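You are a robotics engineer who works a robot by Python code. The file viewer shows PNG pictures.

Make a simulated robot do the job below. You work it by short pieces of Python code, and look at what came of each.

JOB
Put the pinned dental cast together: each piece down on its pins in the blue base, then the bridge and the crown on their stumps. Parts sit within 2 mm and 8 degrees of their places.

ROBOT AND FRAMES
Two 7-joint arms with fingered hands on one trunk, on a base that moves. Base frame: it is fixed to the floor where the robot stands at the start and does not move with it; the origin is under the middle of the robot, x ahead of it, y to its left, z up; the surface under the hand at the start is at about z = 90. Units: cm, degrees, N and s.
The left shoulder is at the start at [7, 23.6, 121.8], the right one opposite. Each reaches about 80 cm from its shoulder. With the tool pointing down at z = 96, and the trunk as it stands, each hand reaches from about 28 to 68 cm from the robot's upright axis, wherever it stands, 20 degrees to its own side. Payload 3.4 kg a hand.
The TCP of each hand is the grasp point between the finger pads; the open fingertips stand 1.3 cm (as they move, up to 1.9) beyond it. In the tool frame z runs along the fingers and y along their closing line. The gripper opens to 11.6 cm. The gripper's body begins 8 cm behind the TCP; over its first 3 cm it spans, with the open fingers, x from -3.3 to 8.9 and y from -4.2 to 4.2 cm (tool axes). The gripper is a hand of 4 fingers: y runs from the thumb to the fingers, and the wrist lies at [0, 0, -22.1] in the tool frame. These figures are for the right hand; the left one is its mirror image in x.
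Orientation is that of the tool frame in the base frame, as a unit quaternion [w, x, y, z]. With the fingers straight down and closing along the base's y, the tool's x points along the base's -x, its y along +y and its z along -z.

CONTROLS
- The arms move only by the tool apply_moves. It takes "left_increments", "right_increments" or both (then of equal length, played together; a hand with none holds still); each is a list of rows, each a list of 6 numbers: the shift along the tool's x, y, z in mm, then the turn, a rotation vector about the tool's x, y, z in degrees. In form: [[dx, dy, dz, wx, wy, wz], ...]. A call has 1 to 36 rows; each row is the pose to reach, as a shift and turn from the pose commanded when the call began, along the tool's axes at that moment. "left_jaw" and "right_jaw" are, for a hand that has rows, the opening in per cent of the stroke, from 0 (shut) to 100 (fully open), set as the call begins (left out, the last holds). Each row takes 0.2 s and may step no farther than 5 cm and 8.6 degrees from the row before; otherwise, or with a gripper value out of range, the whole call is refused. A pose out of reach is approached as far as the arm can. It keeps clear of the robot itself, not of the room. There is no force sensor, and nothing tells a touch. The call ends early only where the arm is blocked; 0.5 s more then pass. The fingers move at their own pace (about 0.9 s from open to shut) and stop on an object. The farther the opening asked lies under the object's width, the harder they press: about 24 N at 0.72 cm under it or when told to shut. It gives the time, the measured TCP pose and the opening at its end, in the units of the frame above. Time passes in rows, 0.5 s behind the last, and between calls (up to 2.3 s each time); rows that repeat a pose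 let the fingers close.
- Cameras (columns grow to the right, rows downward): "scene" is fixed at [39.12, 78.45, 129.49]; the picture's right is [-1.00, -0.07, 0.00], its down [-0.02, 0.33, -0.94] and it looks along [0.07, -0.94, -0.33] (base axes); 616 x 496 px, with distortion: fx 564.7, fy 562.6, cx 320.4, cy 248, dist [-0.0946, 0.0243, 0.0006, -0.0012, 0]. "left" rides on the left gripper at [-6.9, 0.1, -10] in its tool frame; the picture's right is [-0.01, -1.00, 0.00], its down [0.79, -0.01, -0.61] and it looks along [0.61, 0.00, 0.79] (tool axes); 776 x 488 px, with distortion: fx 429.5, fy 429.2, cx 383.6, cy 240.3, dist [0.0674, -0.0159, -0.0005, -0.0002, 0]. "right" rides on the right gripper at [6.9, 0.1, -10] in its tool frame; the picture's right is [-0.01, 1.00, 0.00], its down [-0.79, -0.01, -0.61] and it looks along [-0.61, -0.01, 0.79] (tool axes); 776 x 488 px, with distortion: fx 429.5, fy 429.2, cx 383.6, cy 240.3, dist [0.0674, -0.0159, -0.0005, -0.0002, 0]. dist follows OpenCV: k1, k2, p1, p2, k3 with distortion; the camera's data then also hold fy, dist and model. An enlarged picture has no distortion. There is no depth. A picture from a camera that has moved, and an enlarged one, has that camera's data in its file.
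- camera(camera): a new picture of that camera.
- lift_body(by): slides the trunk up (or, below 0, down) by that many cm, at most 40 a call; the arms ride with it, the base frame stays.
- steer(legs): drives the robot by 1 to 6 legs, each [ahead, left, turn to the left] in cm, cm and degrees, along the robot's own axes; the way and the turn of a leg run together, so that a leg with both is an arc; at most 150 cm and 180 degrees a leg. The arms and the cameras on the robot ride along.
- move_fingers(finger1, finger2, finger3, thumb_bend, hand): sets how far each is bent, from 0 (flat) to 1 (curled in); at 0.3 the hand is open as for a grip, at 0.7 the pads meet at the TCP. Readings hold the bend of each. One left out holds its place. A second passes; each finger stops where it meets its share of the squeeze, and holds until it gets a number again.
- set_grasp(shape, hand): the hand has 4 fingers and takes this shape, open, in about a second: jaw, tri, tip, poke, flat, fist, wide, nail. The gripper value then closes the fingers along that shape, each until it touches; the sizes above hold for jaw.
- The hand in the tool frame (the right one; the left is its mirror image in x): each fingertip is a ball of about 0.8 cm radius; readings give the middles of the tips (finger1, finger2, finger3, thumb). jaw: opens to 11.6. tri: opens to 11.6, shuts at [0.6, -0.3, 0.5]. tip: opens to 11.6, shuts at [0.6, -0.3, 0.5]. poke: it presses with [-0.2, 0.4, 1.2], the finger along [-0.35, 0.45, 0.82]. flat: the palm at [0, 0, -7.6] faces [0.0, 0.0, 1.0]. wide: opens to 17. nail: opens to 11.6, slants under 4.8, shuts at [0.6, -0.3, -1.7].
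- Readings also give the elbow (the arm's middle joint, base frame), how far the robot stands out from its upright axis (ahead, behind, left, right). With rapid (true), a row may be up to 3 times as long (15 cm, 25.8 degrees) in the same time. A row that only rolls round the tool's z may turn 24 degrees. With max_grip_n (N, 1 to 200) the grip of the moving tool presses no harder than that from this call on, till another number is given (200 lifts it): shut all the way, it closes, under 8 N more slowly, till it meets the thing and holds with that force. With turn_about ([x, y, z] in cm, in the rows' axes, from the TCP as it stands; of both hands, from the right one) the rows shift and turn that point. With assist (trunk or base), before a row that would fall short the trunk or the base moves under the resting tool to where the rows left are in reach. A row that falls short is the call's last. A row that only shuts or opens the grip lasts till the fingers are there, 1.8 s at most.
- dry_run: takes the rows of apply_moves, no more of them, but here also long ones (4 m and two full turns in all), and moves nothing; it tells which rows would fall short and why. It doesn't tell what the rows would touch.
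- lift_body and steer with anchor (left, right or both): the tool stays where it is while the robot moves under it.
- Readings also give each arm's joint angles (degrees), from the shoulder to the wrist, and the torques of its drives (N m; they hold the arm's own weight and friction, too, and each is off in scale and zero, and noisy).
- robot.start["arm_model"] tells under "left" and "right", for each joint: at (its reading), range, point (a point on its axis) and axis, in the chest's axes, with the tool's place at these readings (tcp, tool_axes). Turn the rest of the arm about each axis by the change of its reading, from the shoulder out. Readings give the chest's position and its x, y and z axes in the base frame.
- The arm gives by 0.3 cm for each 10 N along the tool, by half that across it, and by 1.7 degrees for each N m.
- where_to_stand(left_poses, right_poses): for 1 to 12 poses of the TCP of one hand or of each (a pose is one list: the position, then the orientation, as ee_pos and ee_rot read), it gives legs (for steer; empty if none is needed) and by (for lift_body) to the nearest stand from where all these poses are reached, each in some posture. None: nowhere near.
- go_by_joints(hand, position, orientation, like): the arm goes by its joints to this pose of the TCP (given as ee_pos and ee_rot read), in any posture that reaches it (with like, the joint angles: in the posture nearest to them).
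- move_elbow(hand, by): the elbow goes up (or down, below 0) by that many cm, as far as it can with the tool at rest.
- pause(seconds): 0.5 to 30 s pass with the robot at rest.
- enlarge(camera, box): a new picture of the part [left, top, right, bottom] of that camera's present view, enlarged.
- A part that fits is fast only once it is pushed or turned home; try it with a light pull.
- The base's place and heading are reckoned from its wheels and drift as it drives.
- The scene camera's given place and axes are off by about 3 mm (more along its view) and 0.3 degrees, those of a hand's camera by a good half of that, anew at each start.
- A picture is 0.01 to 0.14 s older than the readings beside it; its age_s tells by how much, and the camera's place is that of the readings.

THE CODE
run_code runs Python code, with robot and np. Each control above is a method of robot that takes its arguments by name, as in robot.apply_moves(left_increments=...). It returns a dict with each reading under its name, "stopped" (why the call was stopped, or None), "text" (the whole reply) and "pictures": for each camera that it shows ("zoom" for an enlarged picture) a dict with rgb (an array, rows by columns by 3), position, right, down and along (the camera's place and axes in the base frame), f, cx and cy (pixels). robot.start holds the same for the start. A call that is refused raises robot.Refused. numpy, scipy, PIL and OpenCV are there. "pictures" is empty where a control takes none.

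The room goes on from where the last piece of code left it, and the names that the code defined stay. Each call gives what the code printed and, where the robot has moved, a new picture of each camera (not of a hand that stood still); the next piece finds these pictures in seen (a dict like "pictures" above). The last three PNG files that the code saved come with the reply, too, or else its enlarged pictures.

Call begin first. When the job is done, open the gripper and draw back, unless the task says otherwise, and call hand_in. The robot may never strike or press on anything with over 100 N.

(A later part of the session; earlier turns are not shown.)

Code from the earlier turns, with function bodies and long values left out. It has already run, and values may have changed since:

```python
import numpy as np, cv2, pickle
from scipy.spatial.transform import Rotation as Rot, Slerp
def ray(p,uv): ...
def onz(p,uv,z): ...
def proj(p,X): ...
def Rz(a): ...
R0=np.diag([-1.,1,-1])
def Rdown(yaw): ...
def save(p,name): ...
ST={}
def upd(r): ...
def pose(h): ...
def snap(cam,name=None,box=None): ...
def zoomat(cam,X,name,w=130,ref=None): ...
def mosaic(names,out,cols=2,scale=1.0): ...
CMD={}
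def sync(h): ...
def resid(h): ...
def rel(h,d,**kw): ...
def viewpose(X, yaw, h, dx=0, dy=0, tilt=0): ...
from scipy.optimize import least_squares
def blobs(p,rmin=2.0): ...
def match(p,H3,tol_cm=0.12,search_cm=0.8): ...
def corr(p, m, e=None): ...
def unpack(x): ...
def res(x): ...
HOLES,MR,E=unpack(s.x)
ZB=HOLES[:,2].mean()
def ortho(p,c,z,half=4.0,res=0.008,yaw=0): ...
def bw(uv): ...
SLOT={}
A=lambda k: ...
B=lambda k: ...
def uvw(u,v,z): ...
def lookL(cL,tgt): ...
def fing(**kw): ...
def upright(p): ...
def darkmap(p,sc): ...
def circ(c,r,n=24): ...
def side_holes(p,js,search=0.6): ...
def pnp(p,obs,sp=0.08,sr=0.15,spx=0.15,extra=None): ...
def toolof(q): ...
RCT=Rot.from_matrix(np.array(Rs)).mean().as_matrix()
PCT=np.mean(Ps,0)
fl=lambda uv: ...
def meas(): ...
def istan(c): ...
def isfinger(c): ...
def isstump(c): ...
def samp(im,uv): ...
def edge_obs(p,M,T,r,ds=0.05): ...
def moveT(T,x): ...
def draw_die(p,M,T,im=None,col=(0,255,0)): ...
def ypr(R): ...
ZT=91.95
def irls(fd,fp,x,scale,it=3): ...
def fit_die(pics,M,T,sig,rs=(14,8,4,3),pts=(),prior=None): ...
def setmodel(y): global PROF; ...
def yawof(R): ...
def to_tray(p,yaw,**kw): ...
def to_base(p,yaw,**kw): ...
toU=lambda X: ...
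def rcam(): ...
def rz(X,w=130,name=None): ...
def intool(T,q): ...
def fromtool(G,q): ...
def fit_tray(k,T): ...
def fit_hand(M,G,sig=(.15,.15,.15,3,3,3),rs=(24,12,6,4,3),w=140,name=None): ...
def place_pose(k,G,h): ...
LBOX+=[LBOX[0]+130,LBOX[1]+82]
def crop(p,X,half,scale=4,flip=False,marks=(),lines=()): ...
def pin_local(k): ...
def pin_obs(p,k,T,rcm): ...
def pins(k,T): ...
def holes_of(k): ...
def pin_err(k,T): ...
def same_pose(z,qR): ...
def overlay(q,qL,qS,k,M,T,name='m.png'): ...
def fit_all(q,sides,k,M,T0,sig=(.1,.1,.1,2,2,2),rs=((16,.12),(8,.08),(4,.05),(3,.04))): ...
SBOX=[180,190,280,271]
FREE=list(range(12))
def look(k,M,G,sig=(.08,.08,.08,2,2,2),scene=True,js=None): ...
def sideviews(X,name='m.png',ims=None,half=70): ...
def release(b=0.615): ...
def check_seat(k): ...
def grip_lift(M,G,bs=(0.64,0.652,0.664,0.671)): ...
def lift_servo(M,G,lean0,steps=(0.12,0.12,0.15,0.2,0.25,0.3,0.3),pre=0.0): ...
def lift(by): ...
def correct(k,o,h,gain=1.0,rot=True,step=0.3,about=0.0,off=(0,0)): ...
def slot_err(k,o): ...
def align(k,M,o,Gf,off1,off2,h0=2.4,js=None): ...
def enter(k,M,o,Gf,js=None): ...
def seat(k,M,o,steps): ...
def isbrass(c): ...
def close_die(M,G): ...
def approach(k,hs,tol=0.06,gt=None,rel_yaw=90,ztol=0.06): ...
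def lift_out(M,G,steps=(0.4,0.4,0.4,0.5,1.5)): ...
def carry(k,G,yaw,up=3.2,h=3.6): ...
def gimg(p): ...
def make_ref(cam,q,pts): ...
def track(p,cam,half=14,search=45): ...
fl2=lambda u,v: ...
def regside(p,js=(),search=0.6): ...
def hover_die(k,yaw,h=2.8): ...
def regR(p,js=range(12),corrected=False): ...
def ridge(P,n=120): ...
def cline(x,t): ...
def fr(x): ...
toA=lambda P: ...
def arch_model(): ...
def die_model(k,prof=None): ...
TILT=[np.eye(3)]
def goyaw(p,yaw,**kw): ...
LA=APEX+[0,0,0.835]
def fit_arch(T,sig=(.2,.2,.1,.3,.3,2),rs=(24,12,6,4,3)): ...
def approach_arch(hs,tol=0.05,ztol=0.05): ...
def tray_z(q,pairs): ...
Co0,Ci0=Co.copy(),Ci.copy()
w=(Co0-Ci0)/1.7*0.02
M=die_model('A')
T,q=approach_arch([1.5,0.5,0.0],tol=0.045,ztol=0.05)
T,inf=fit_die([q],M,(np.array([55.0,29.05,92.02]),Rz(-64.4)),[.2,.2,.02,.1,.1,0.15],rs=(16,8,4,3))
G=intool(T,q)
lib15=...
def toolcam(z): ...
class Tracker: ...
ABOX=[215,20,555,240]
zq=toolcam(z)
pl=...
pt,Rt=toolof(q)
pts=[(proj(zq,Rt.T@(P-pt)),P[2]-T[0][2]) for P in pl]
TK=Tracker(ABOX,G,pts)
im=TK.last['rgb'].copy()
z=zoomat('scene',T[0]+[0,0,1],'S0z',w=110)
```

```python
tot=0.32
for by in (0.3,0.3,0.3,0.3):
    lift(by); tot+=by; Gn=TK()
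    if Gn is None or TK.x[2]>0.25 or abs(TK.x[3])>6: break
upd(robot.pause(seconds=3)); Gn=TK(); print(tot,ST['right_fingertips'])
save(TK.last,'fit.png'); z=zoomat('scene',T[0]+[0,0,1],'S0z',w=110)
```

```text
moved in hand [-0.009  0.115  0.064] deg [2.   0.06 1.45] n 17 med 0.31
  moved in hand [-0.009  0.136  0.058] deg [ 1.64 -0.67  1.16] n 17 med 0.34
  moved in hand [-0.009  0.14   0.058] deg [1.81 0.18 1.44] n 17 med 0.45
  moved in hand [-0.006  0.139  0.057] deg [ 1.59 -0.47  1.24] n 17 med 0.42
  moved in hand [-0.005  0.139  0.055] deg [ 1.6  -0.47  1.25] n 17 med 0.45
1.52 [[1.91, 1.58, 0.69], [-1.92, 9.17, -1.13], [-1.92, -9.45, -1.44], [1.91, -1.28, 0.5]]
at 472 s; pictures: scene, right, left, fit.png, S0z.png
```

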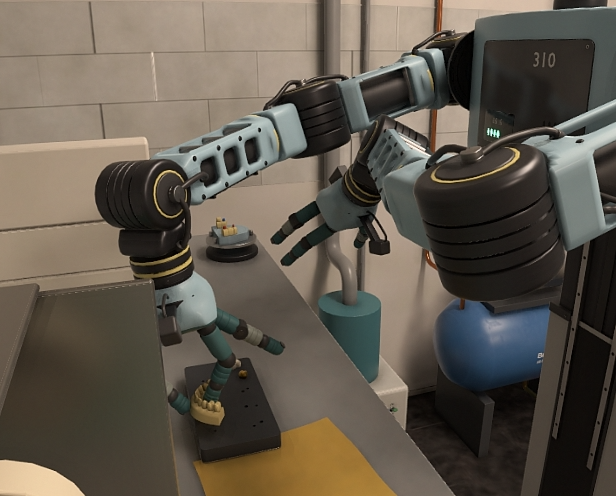

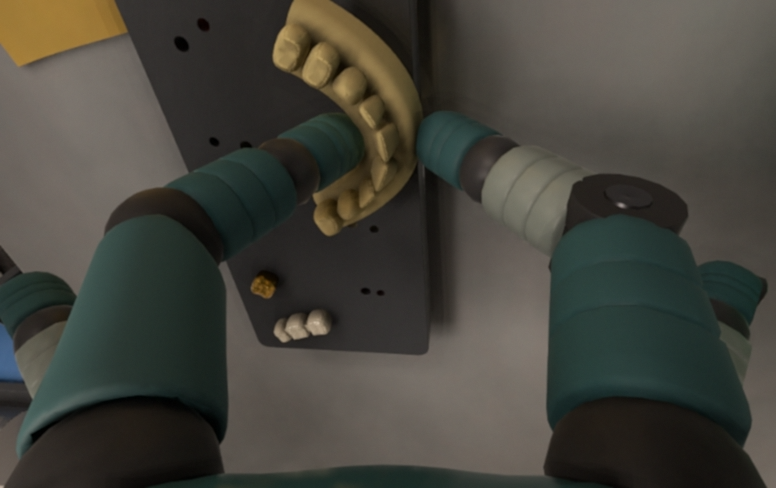

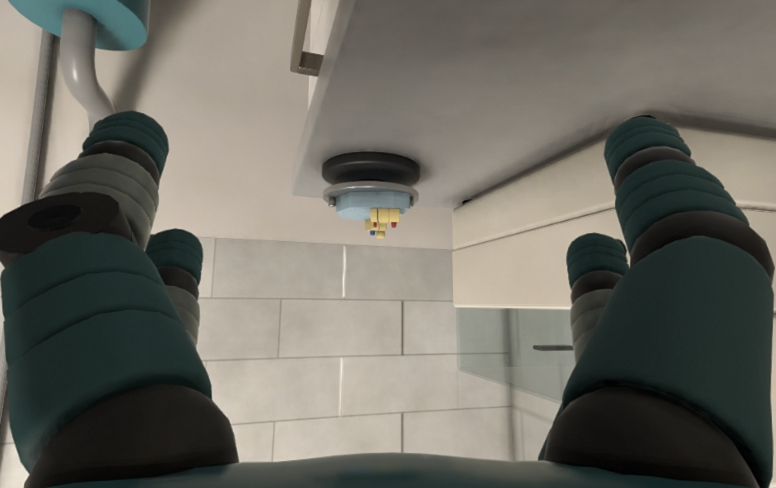

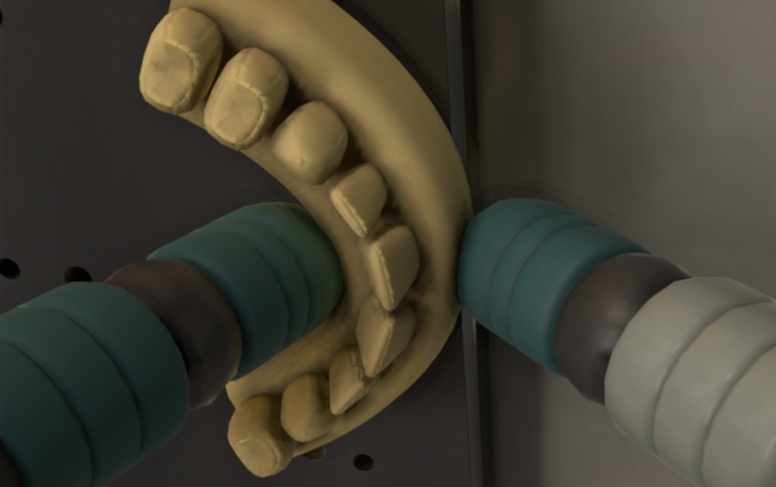

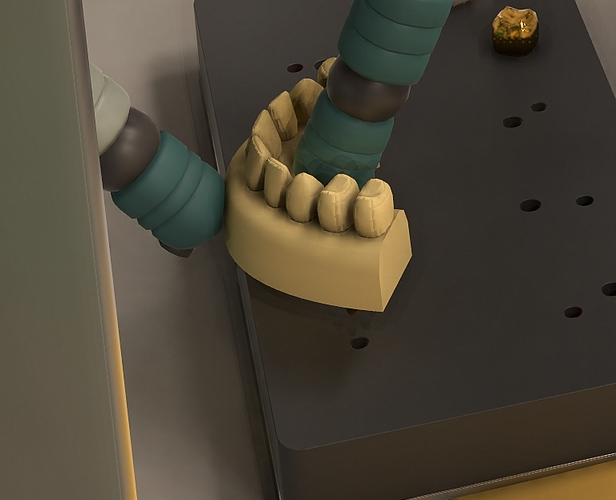

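```python
lift(1.5); G=TK()
rel('right',[0,0,6],step=1.2,quiet=True); lift(-3.02)
p_,R_=place_pose('A',G,4.0); print(p_,ypr(R_@R0.T))
TILT[0]=Rdown(yawof(R_)).T@R_
try: to_base(p_,yawof(R_)%360,step=1.5,astep=5)
except RuntimeError as e: print(e,resid('right'))
G=TK()
qL=regside(snap('left',None,LBOX)); qS=regside(snap('scene',None,SBOX)); qR=regR(snap('right',None,[384-190,0,384+190,239]),FREE); print(qR['js'],qR['e'],qL['nh'],qL['rms'])
T=fromtool(G,qR); P=pins('A',T); print(pin_err('A',T))
ln=[P[:2],P[2:],circ(HOLES[0],.18,25),circ(HOLES[1],.14,25)]
mosaic([crop(qL,T[0]-[0,0,1.7],190,2,True,lines=ln),crop(qS,T[0]-[0,0,1.7],95,4,lines=ln)],'m.png')
```

```text
moved in hand [-0.003  0.137  0.049] deg [ 1.82 -0.53  1.29] n 17 med 0.34
[ 63.072 -28.432 100.676] [118.49   0.85  -6.72]
time: 476.9
left_ee_pos: [45.58, -2.3, 100.97]
left_ee_rot: [0.162, 0.838, -0.396, 0.339]
left_grip_width: 11.58
left_shape: jaw
left_bend: [0.3, 0.3, 0.3, 0.3]
left_fingertips: [[-2.01, 6.62, 0.51], [1.9, 6.61, 0.55], [1.89, -6.59, 0.58], [-1.92, -6.55, 0.47]]
left_joint angles: [71.6, 7.1, -94.1, 114.5, -137.4, 56.5, 132.4]
left_joint torques: [7.89, -1.55, 5.81, 1.5, -0.4, -0.52, -0.13]
left_elbow: [29.84, 39.1, 117.02]
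right_ee_pos: [56.92, 27.21, 104.07]
right_ee_rot: [-0.041, 0.606, 0.793, -0.043]
right_grip_width: 1.31
right_shape: fingers
right_bend: [0.64, 0.0, 0.0, 0.68]
right_fingertips: [[1.91, 1.58, 0.69], [-1.92, 9.17, -1.13], [-1.92, -9.45, -1.44], [1.92, -1.23, 0.55]]
right_joint angles: [85.1, -1.3, -78.8, 51.2, -94.8, 98.2, -120.2]
right_joint torques: [18.88, -0.78, 4.47, 0.84, 0.23, 0.04, -0.14]
right_elbow: [48.26, -0.92, 123.69]
right joints allow a turn about the tool's z of: [290.0, -50.0]
trunk travel left (down, up): [-76.3, 17.7]
robot x, y, heading: [8.68, 4.09, 23.0]
stands out: [63.3, 26.3, 30.2, 29.1]
chest position: [9.24, 4.4, 125.63]
chest axes: [[0.9214, 0.3885, -0.0031], [-0.3885, 0.9214, 0.0001], [0.0029, 0.0011, 1.0]]
fell short (array([ 0.42 , -0.683,  0.07 ]), array([-0.118,  0.021,  0.184]))
  moved in hand [-0.007  0.148  0.049] deg [ 1.21 -0.78  1.11] n 17 med 0.43
[] [0. 0. 0. 0. 0. 0.] 10 0.28828817495202763
[[ -7.848  55.459   6.063]
 [-11.398  61.885   6.443]]
at 477 s; pictures: scene, right, left, m.png
```

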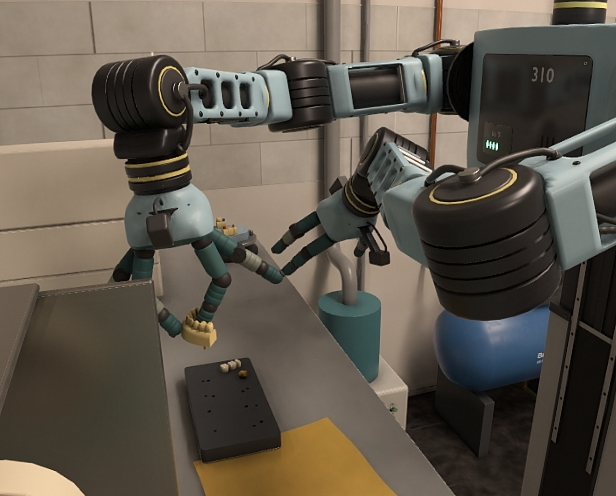

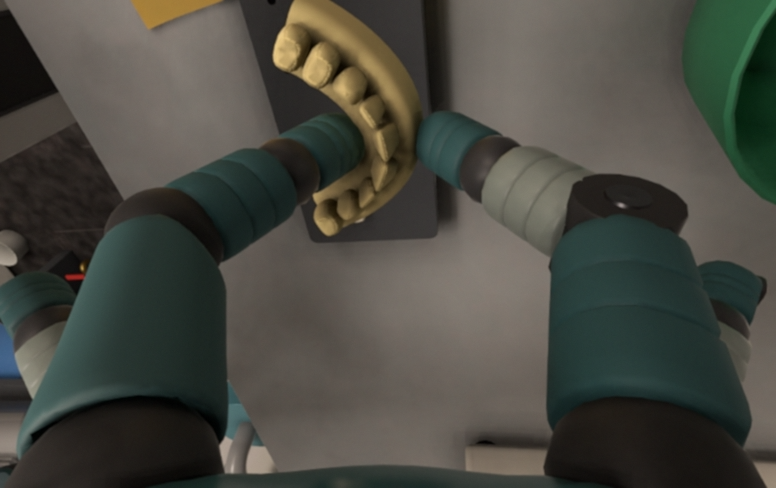

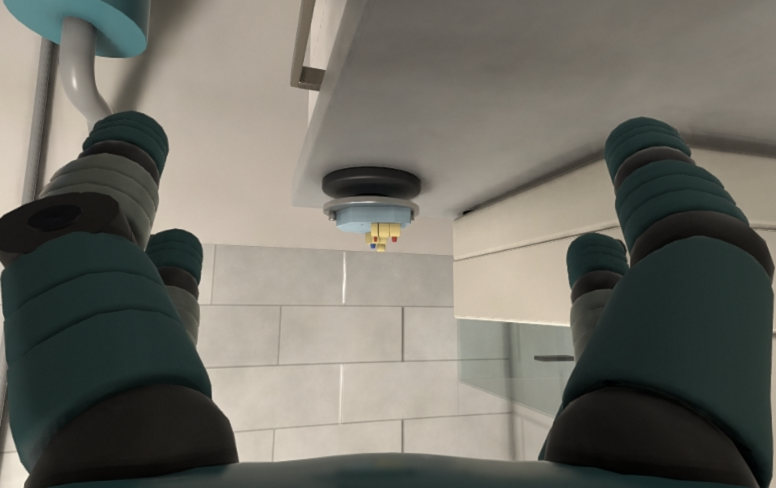

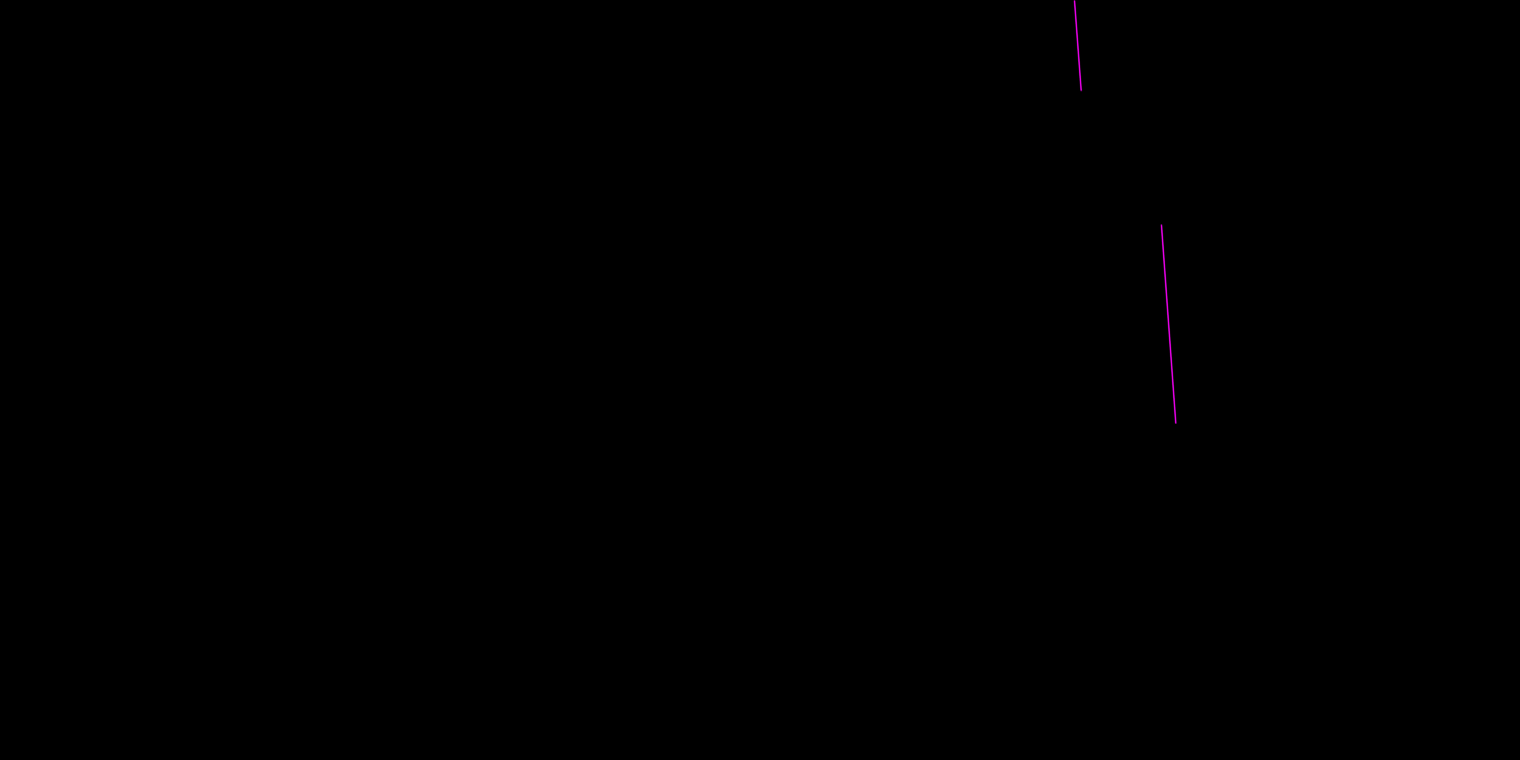

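```python
src=open('lib5.py').read(); src=src[src.index('def go('):src.index('def rel(')].replace(">0.8 or",">1.5 or")
exec(src)
CMD['right']=(CMD['right'][0]+resid('right')[0]*0.6,CMD['right'][1])
p_,R_=place_pose('A',G,4.0); TILT[0]=Rdown(yawof(R_)).T@R_
to_base(p_,yawof(R_)%360,step=1.5,astep=5)
G=TK()
qL=regside(snap('left',None,LBOX)); qS=regside(snap('scene',None,SBOX)); qR=regR(snap('right',None,[384-190,0,384+190,239]),FREE); print(qR['js'],qR['e'],qL['nh'],qL['rms'])
T=fromtool(G,qR); P=pins('A',T); print(pin_err('A',T))
ln=[P[:2],P[2:],circ(HOLES[0],.18,25),circ(HOLES[1],.14,25)]
mosaic([crop(qL,T[0]-[0,0,1.7],190,2,True,lines=ln),crop(qS,T[0]-[0,0,1.7],95,4,lines=ln)],'m.png')
```

```text
right cmd [ 63.082 -28.429 100.672] ypr [118.27   1.08  -7.33] res [-0.14 -0.28  0.06] [ 0.07 -0.07  0.21] w 1.34 J [63.8, 103.9, -72.6, 108.3, -87.8, 72.9, -0.3]
  moved in hand [-0.006 -0.026  0.19 ] deg [8.03 0.72 5.32] n 13 med 5.34
[] [0. 0. 0. 0. 0. 0.] 8 0.3844472978168342
[[ 0.507 -0.082  2.646]
 [ 0.229 -0.247  3.147]]
at 489 s; pictures: scene, right, m.png
```

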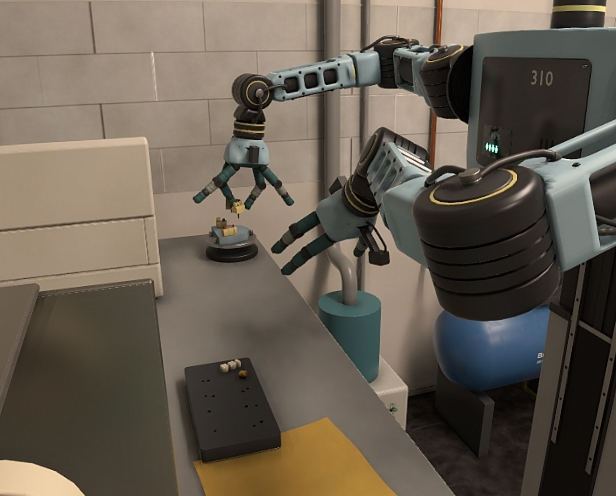

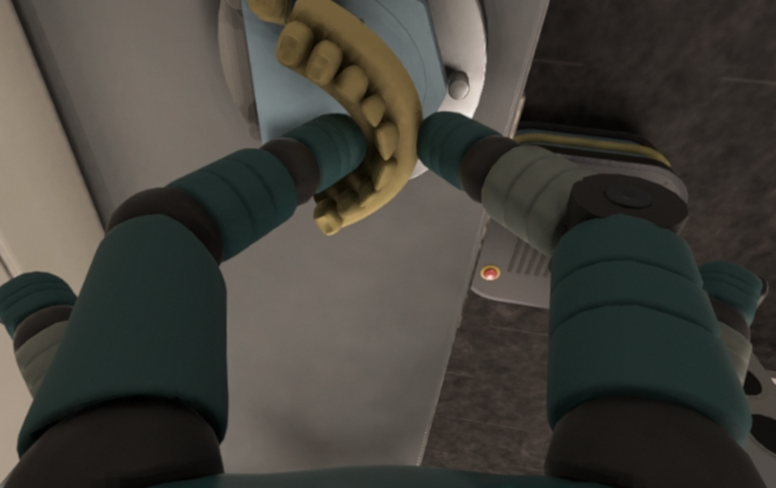

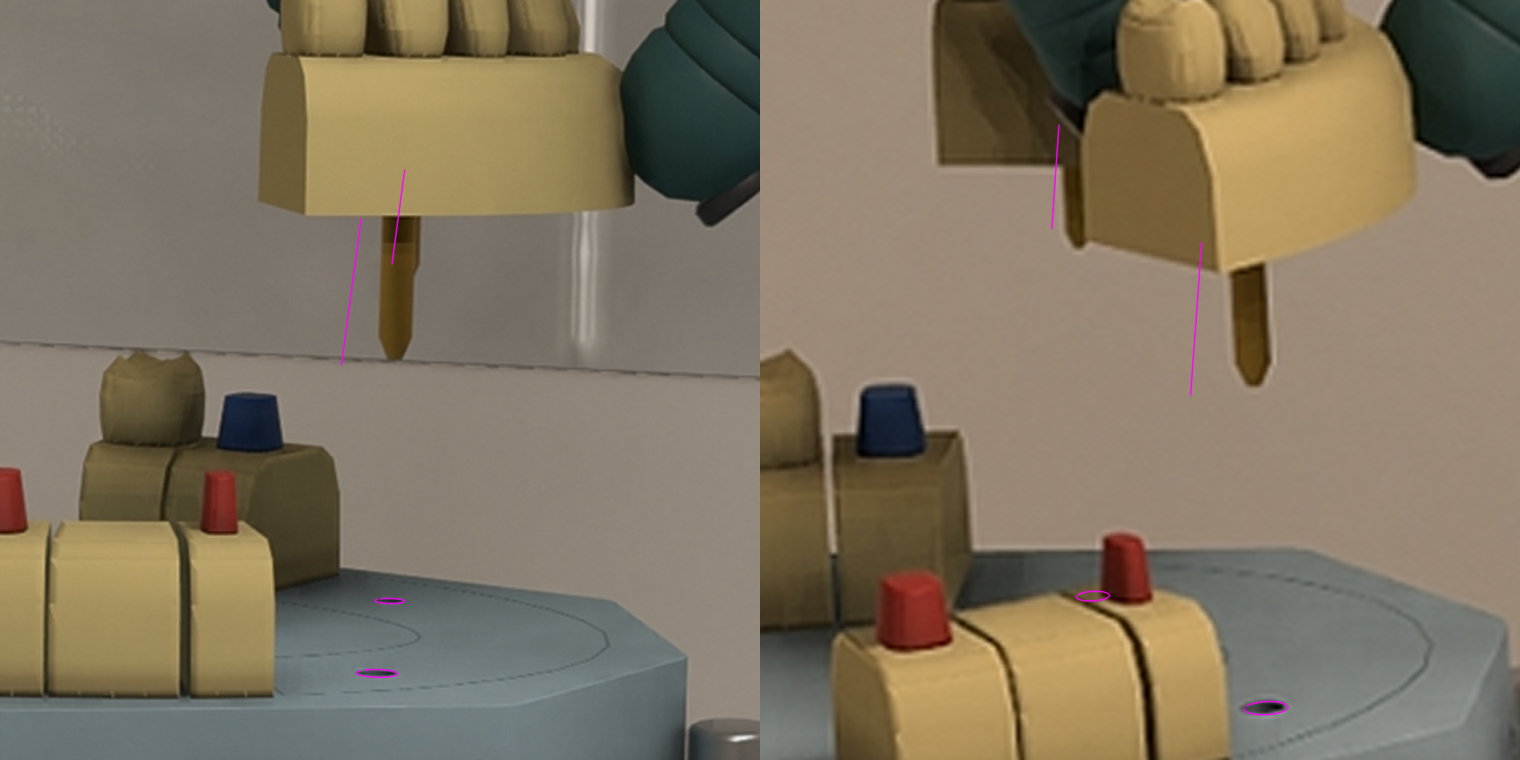

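```python
x=np.array([-0.007,0.148,0.049,1.21,-0.78,1.11]); c=TK.G[0]+TK.G[1]@LA; Rr=Rot.from_rotvec(x[3:],degrees=True).as_matrix(); GA=(c+x[:3]+Rr@(TK.G[0]-c),Rr@TK.G[1])
def istan_side(c):
    c=np.asarray(c,float); r,g,b=c[...,0],c[...,1],c[...,2]
    return (r>30)&(r>1.5*b)&(g>1.33*b)&(r>g)&(g>0.68*r)
istan_top=istan
def fit_sides(sides,k,M,T0,sig=(.15,.15,.15,1.5,1.5,1.5),rs=((20,.25),(10,.15),(5,.08),(3,.05),(2,.04))):
    global istan
    sig=np.r_[sig,0.5,0.5]; x=np.zeros(8); istan=istan_side
    try:
        for r,rcm in rs:
            T=moveT(T0,x[:6]); O=[];Os=[]
            for i,p in enumerate(sides):
                sc=p['f']/np.linalg.norm(T[0]-p['position'])/55
                o=edge_obs(p,M,T,max(2,r*sc))
                if o: O.append((p,)+tuple(np.array([a[j] for a in o]) for j in range(4))+(i,))
                o=pin_obs(p,k,T,rcm)
                if o: Os.append((p,)+tuple(np.array([a[j] for a in o]) for j in range(4)))
            def f(x):
                t,R=moveT(T0,x[:6])
                out=[(((proj(p,X@R.T+t)-uv)*nn).sum(1)+x[6+i]*(w==1))*w/max(1.2,r/2) for p,X,uv,nn,w,i in O]
                out+=[((proj(p,X@R.T+t)-uv)*nn).sum(1)*w/max(0.3,rcm*8) for p,X,uv,nn,w in Os]
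                return np.concatenate(out+[np.zeros(0)])
            s=irls(f,lambda x:x/sig,x,sig); x=s.x
    finally: istan=istan_top
    rr=f(x); sd=np.sqrt(np.diag(np.linalg.inv(s.jac.T@s.jac)))
    return moveT(T0,x[:6]),dict(n=[len(o[1]) for o in O+Os],inl=int((abs(rr)<1).sum()),nuis=x[6:].round(2),sd=sd[:6])
def lookA(G,sig=(.15,.15,.15,1.0,1.0,1.0)):
    qL=regside(snap('left',None,LBOX)); qS=regside(snap('scene',None,SBOX)); q=corr(snap('right',None,ABOX),MR)
    T,inf=fit_sides([qL,qS],'A',M,fromtool(G,q),sig); e=pin_err('A',T); a=ypr(Rz(-SLOT['A']['a'])@T[1]); G2=intool(T,q)
    print('h %.2f'%(T[0][2]-ZB),'long',e[0].round(3),'short',e[1].round(3),'ypr',a,'G',(G2[0]+G2[1]@LA).round(2),'n',inf['n'],inf['inl'],'L',qL['nh'],round(qL['rms'],2))
    return dict(T=T,G=G2,q=q,qL=qL,qS=qS,e=e,a=a,inf=inf)
def overlayA(o,name='m.png'):
    T=o['T']; P=pins('A',T); ln=[P[:2],P[2:],circ(HOLES[0],.18,25),circ(HOLES[1],.14,25)]; ims=[]
    fp=np.c_[SLOT['A']['fp'],np.zeros(len(SLOT['A']['fp']))]@T[1].T+T[0]; ln.append(np.r_[fp,fp[:1]])
    c=T[0]*[1,1,0]+[0,0,max(T[0][2]-0.7,ZB+0.7)]
    mosaic([crop(o['qL'],c,130,2.5,True,lines=ln),crop(o['qS'],c,81.25,4,lines=ln),o['q']['rgb'][:,60:710]],name,cols=3,scale=0.9)
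o=lookA(GA); print(o['inf']); overlayA(o)
```

```text
h 3.97 long [-0.008 -0.163  2.725] short [-0.014 -0.18   3.015] ypr [-0.15 -1.71 -0.61] G [1.84 0.13 0.63] n [109, 133, 56, 72] 336 L 8 0.44
{'n': [109, 133, 56, 72], 'inl': 336, 'nuis': array([-0.93, -0.15]), 'sd': array([0.004, 0.006, 0.003, 0.075, 0.087, 0.044])}
at 489 s; pictures: m.png
```

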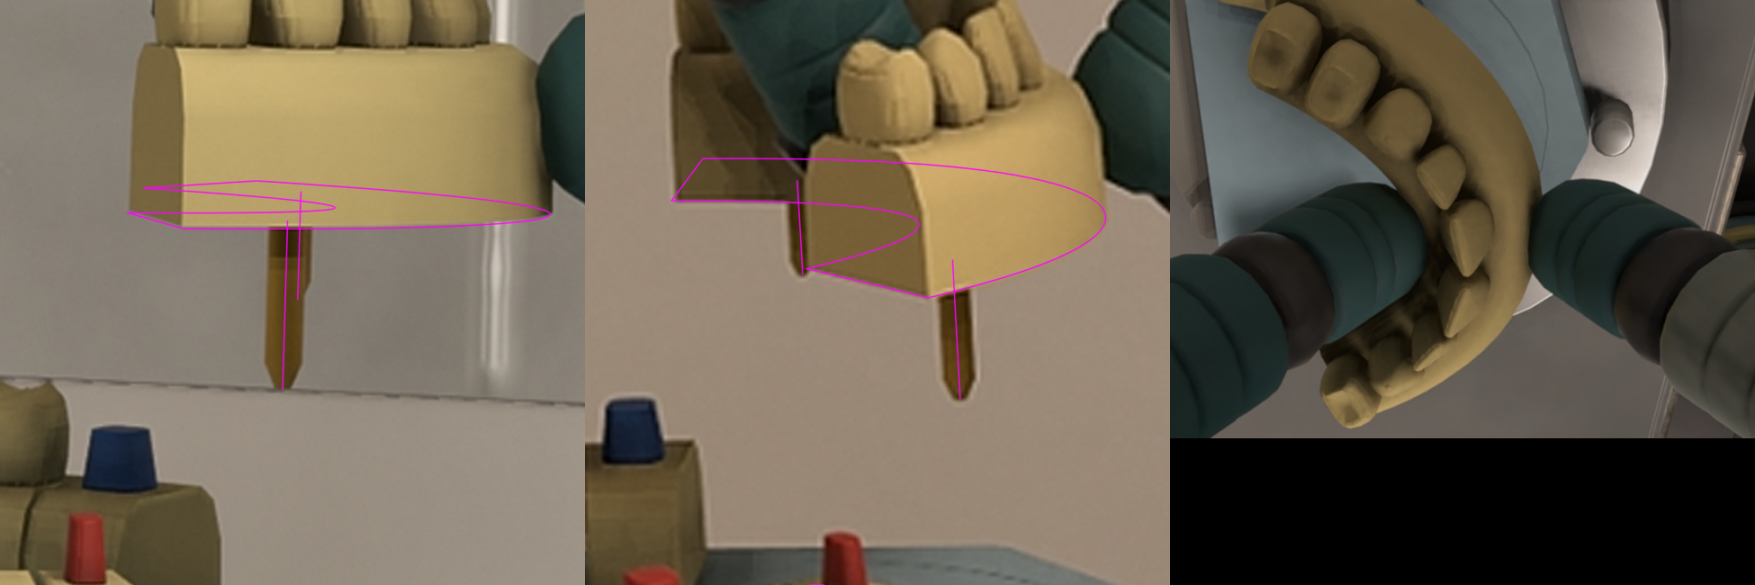

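```python
GA=o['G']; off=(0,0.03)
correct('A',o,2.2,about=1.1,off=(0,0.06),rot=True); o=lookA(GA); GA=o['G']
correct('A',o,1.7,about=1.1,off=(0,0.05),rot=np.abs(o['a']).max()>0.4,step=0.2); o=lookA(GA)
for it in range(8):
    if np.abs(slot_err('A',o)-off).max()<0.035 and o['e'][0,2]<0.24: break
    correct('A',o,1.48,about=1.1,rot=np.abs(o['a']).max()>0.7,gain=0.6,off=off); o=lookA(GA)
print(slot_err('A',o)); overlayA(o)
```

```text
h 2.35 long [ 0.136 -0.101  1.045] short [ 0.129 -0.106  1.447] ypr [-0.09  0.03 -0.3 ] G [1.92 0.11 0.65] n [95, 140, 51, 69] 306 L 7 0.14
h 1.58 long [-0.176 -0.017  0.273] short [-0.182 -0.02   0.685] ypr [-0.09  0.17 -0.24] G [1.84 0.21 0.68] n [81, 132, 47, 64] 274 L 7 0.11
h 1.47 long [-0.054 -0.045  0.169] short [-0.059 -0.048  0.579] ypr [-0.06  0.15 -0.2 ] G [1.83 0.22 0.62] n [79, 125, 44, 65] 240 L 7 0.09
h 1.47 long [-0.014 -0.059  0.168] short [-0.02  -0.062  0.581] ypr [-0.08  0.2  -0.25] G [1.85 0.19 0.64] n [77, 125, 42, 64] 244 L 7 0.12
h 1.47 long [-0.006 -0.048  0.167] short [-0.013 -0.051  0.582] ypr [-0.1   0.23 -0.27] G [1.86 0.22 0.62] n [79, 125, 44, 64] 244 L 7 0.14
h 1.46 long [0.04  0.053 0.156] short [0.038 0.053 0.566] ypr [ 0.01  0.15 -0.3 ] G [1.86 0.21 0.71] n [78, 121, 38, 66] 232 L 7 0.11
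h 1.53 long [-0.     0.053  0.229] short [0.003 0.055 0.633] ypr [ 0.08  0.06 -0.23] G [1.96 0.16 0.8 ] n [78, 126, 38, 66] 231 L 7 0.11
h 1.49 long [-0.034  0.008  0.184] short [-0.039  0.005  0.59 ] ypr [-0.07  0.09 -0.25] G [1.84 0.14 0.68] n [79, 123, 48, 64] 238 L 7 0.12
[[0.026 0.023]
 [0.027 0.029]]
at 495 s; pictures: scene, right, m.png
```

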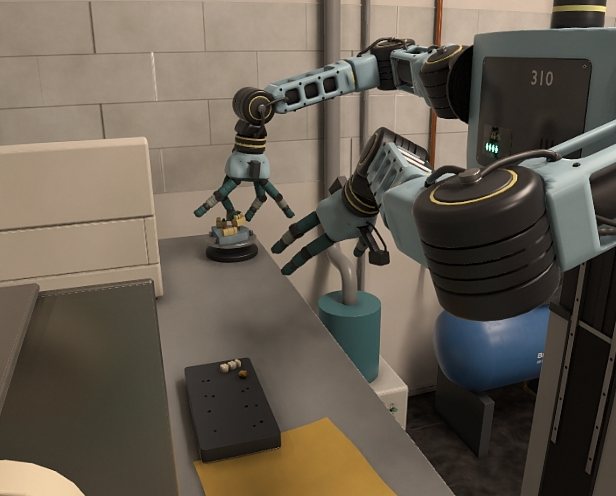

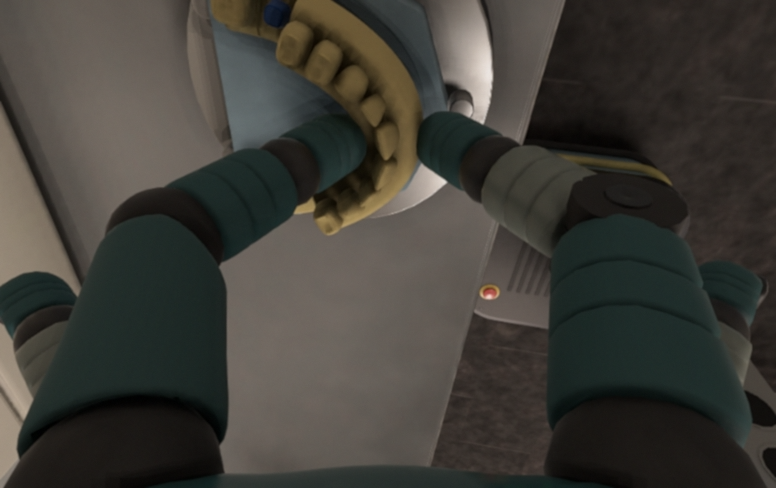

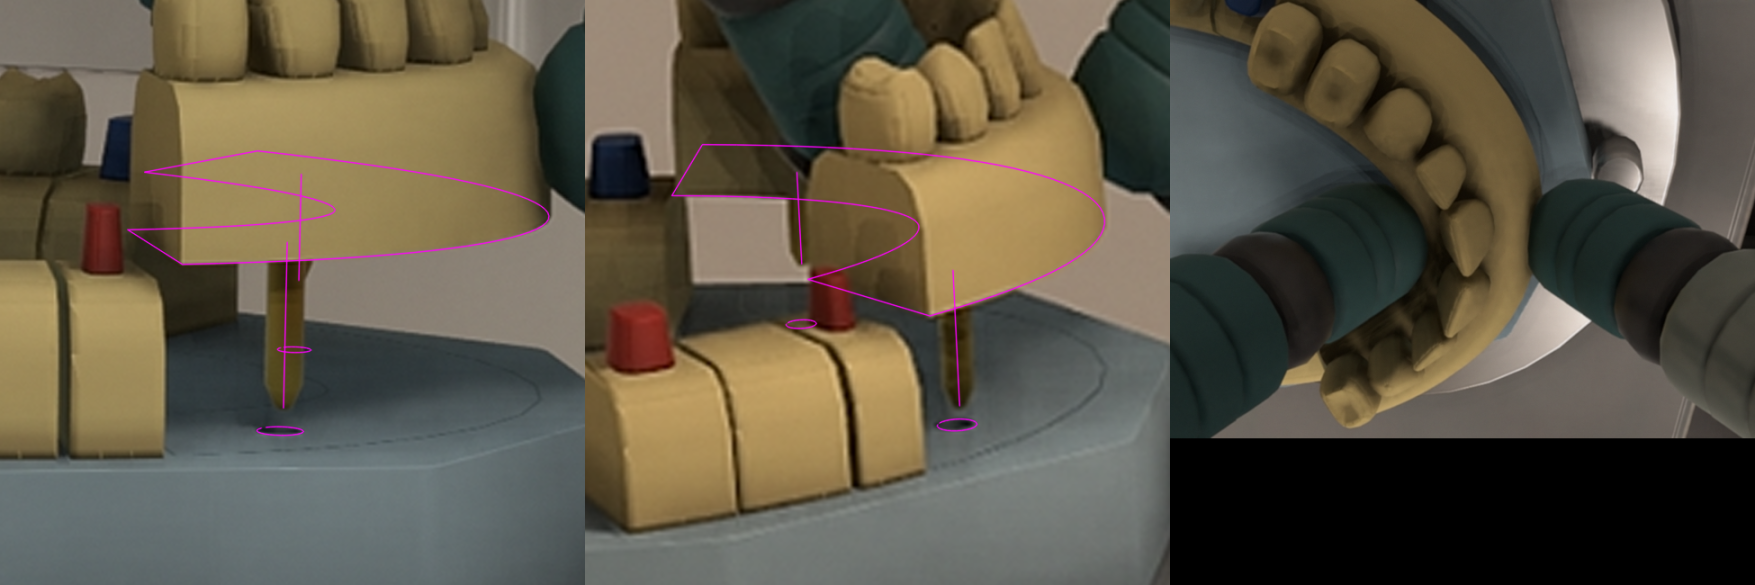

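```python
import inspect
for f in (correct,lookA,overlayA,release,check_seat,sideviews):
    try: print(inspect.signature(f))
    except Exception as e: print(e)
correct('A',o,1.05,rot=False,gain=0.3,step=0.15,about=1.1,off=(0,0.02)); o=lookA(GA); overlayA(o)
```

```text
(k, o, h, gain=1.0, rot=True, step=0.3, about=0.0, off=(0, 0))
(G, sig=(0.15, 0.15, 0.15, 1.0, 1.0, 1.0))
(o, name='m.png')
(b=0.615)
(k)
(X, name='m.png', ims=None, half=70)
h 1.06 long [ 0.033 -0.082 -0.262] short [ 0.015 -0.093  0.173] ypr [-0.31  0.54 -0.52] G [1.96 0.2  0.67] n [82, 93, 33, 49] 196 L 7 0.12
at 496 s; pictures: scene, right, m.png
```

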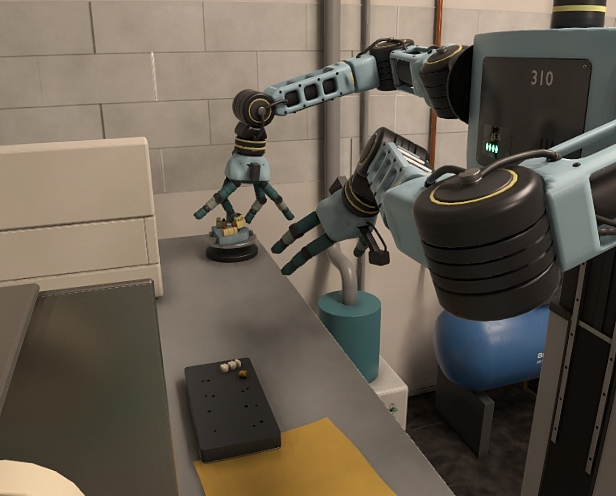

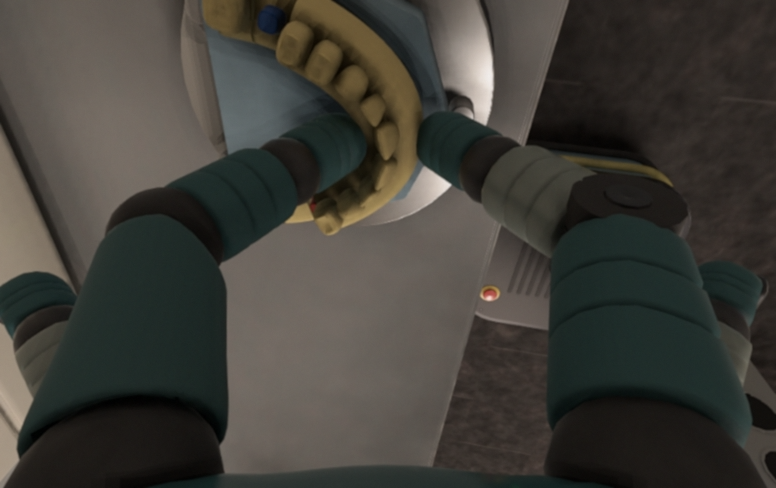

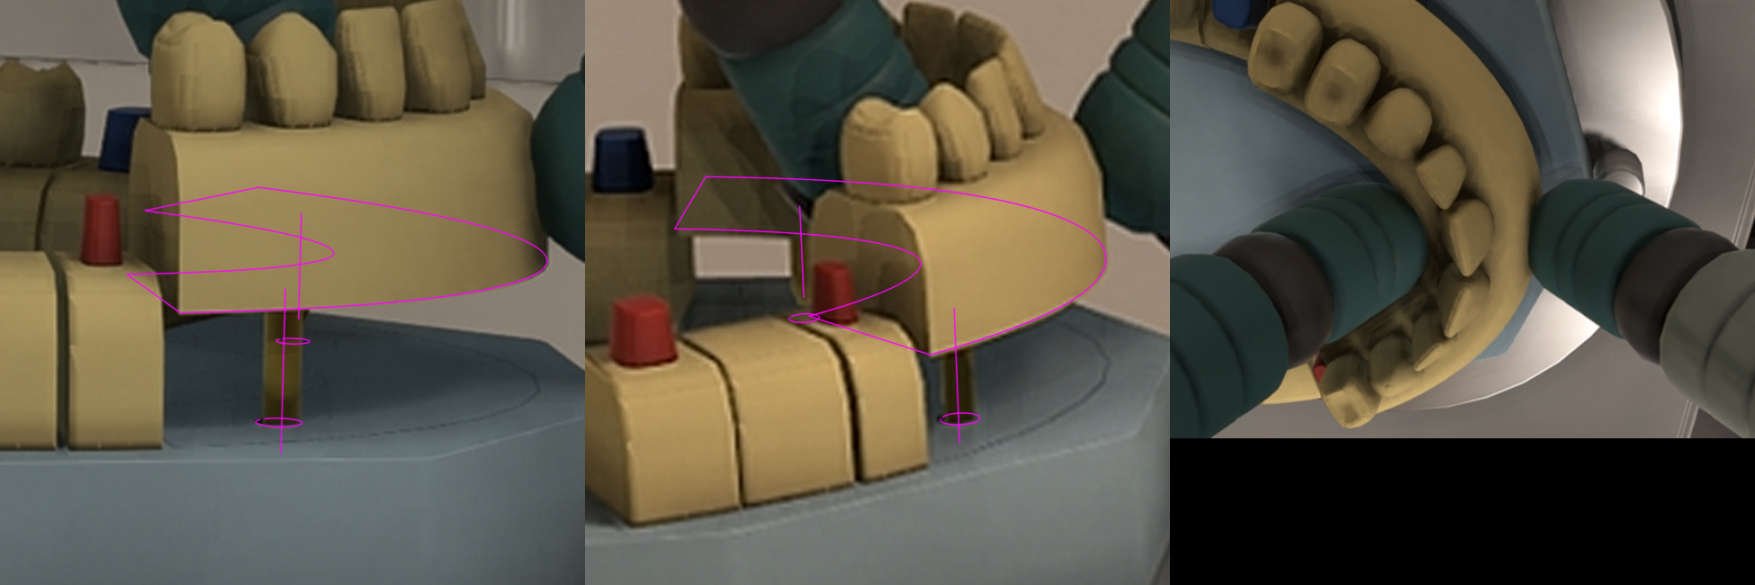

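```python
correct('A',o,1.0,rot=False,gain=0.8,step=0.1,about=1.1); o=lookA(GA); overlayA(o)
```

```text
h 1.04 long [ 0.041 -0.088 -0.294] short [ 0.021 -0.098  0.176] ypr [-0.32  1.09 -0.59] G [1.96 0.21 0.69] n [80, 93, 31, 46] 196 L 7 0.13
at 497 s; pictures: scene, m.png
```

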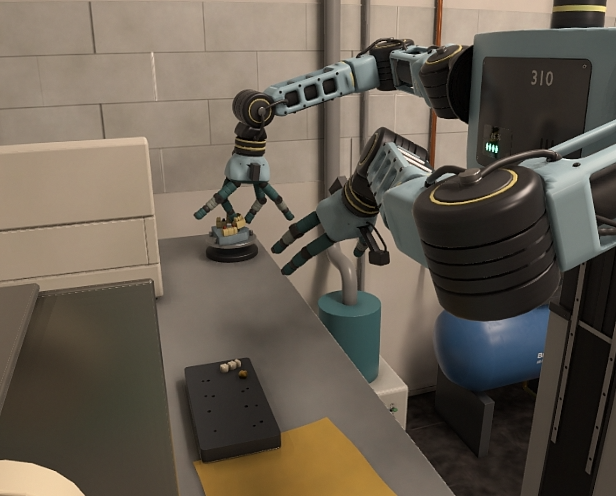

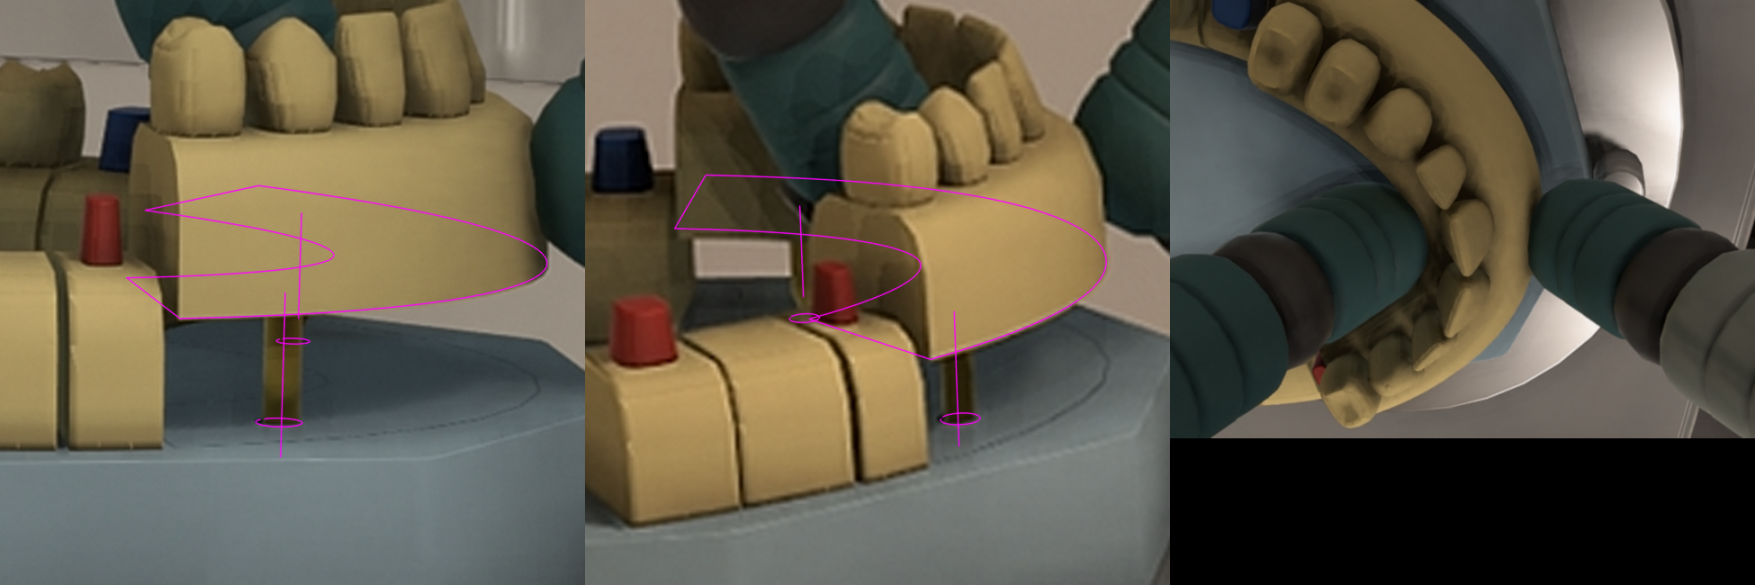

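```python
print(pose('right')[0] if isinstance(pose('right'),tuple) else pose('right'))
try: print(resid('right'))
except Exception as e: print('resid',e)
correct('A',o,1.0,rot=False,gain=0.9,step=0.1,about=1.1); o=lookA(GA); overlayA(o)
print(pose('right')[0] if isinstance(pose('right'),tuple) else pose('right'))
```

```text
[ 63.   -28.37  97.58]
(array([ 0.123, -0.267, -0.013]), array([ 0.076, -0.28 ,  0.028]))
h 1.01 long [ 0.018 -0.023 -0.333] short [-0.015 -0.043  0.153] ypr [-0.59  1.33 -0.62] G [1.96 0.3  0.64] n [82, 96, 27, 47] 188 L 7 0.12
[ 62.95 -28.31  97.57]
at 497 s; pictures: scene, m.png
```

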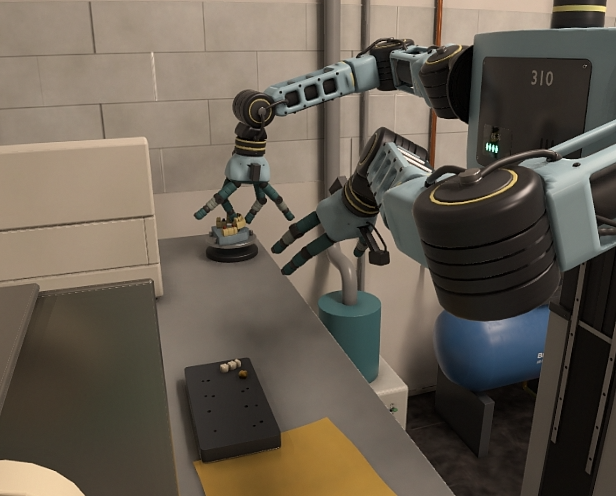

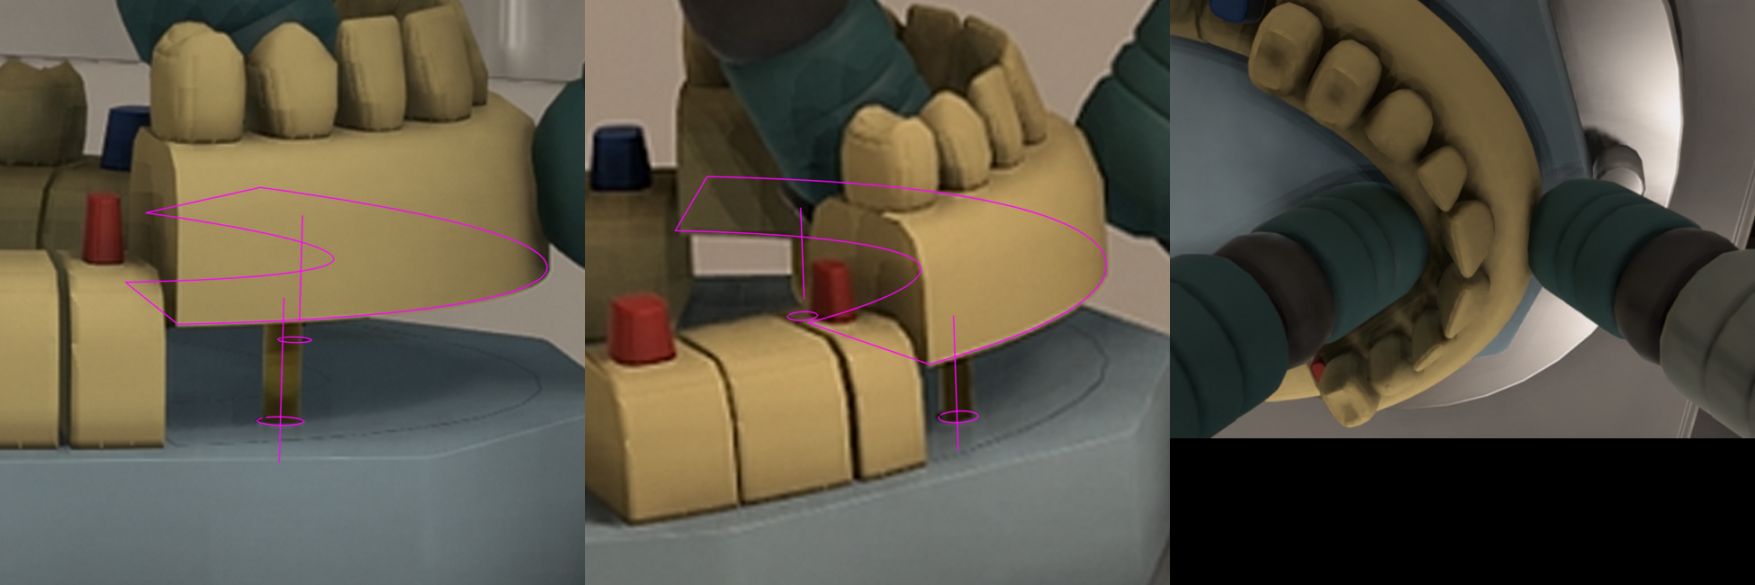

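```python
correct('A',o,0.7,rot=False,gain=0.7,step=0.1,about=1.1); o=lookA(GA); overlayA(o)
```

```text
h 0.60 long [ 0.014 -0.004 -0.81 ] short [-0.01  -0.029 -0.196] ypr [-0.57  3.33 -0.66] G [1.94 0.17 0.68] n [77, 76, 10, 20] 150 L 7 0.13
at 498 s; pictures: scene, right, m.png
```

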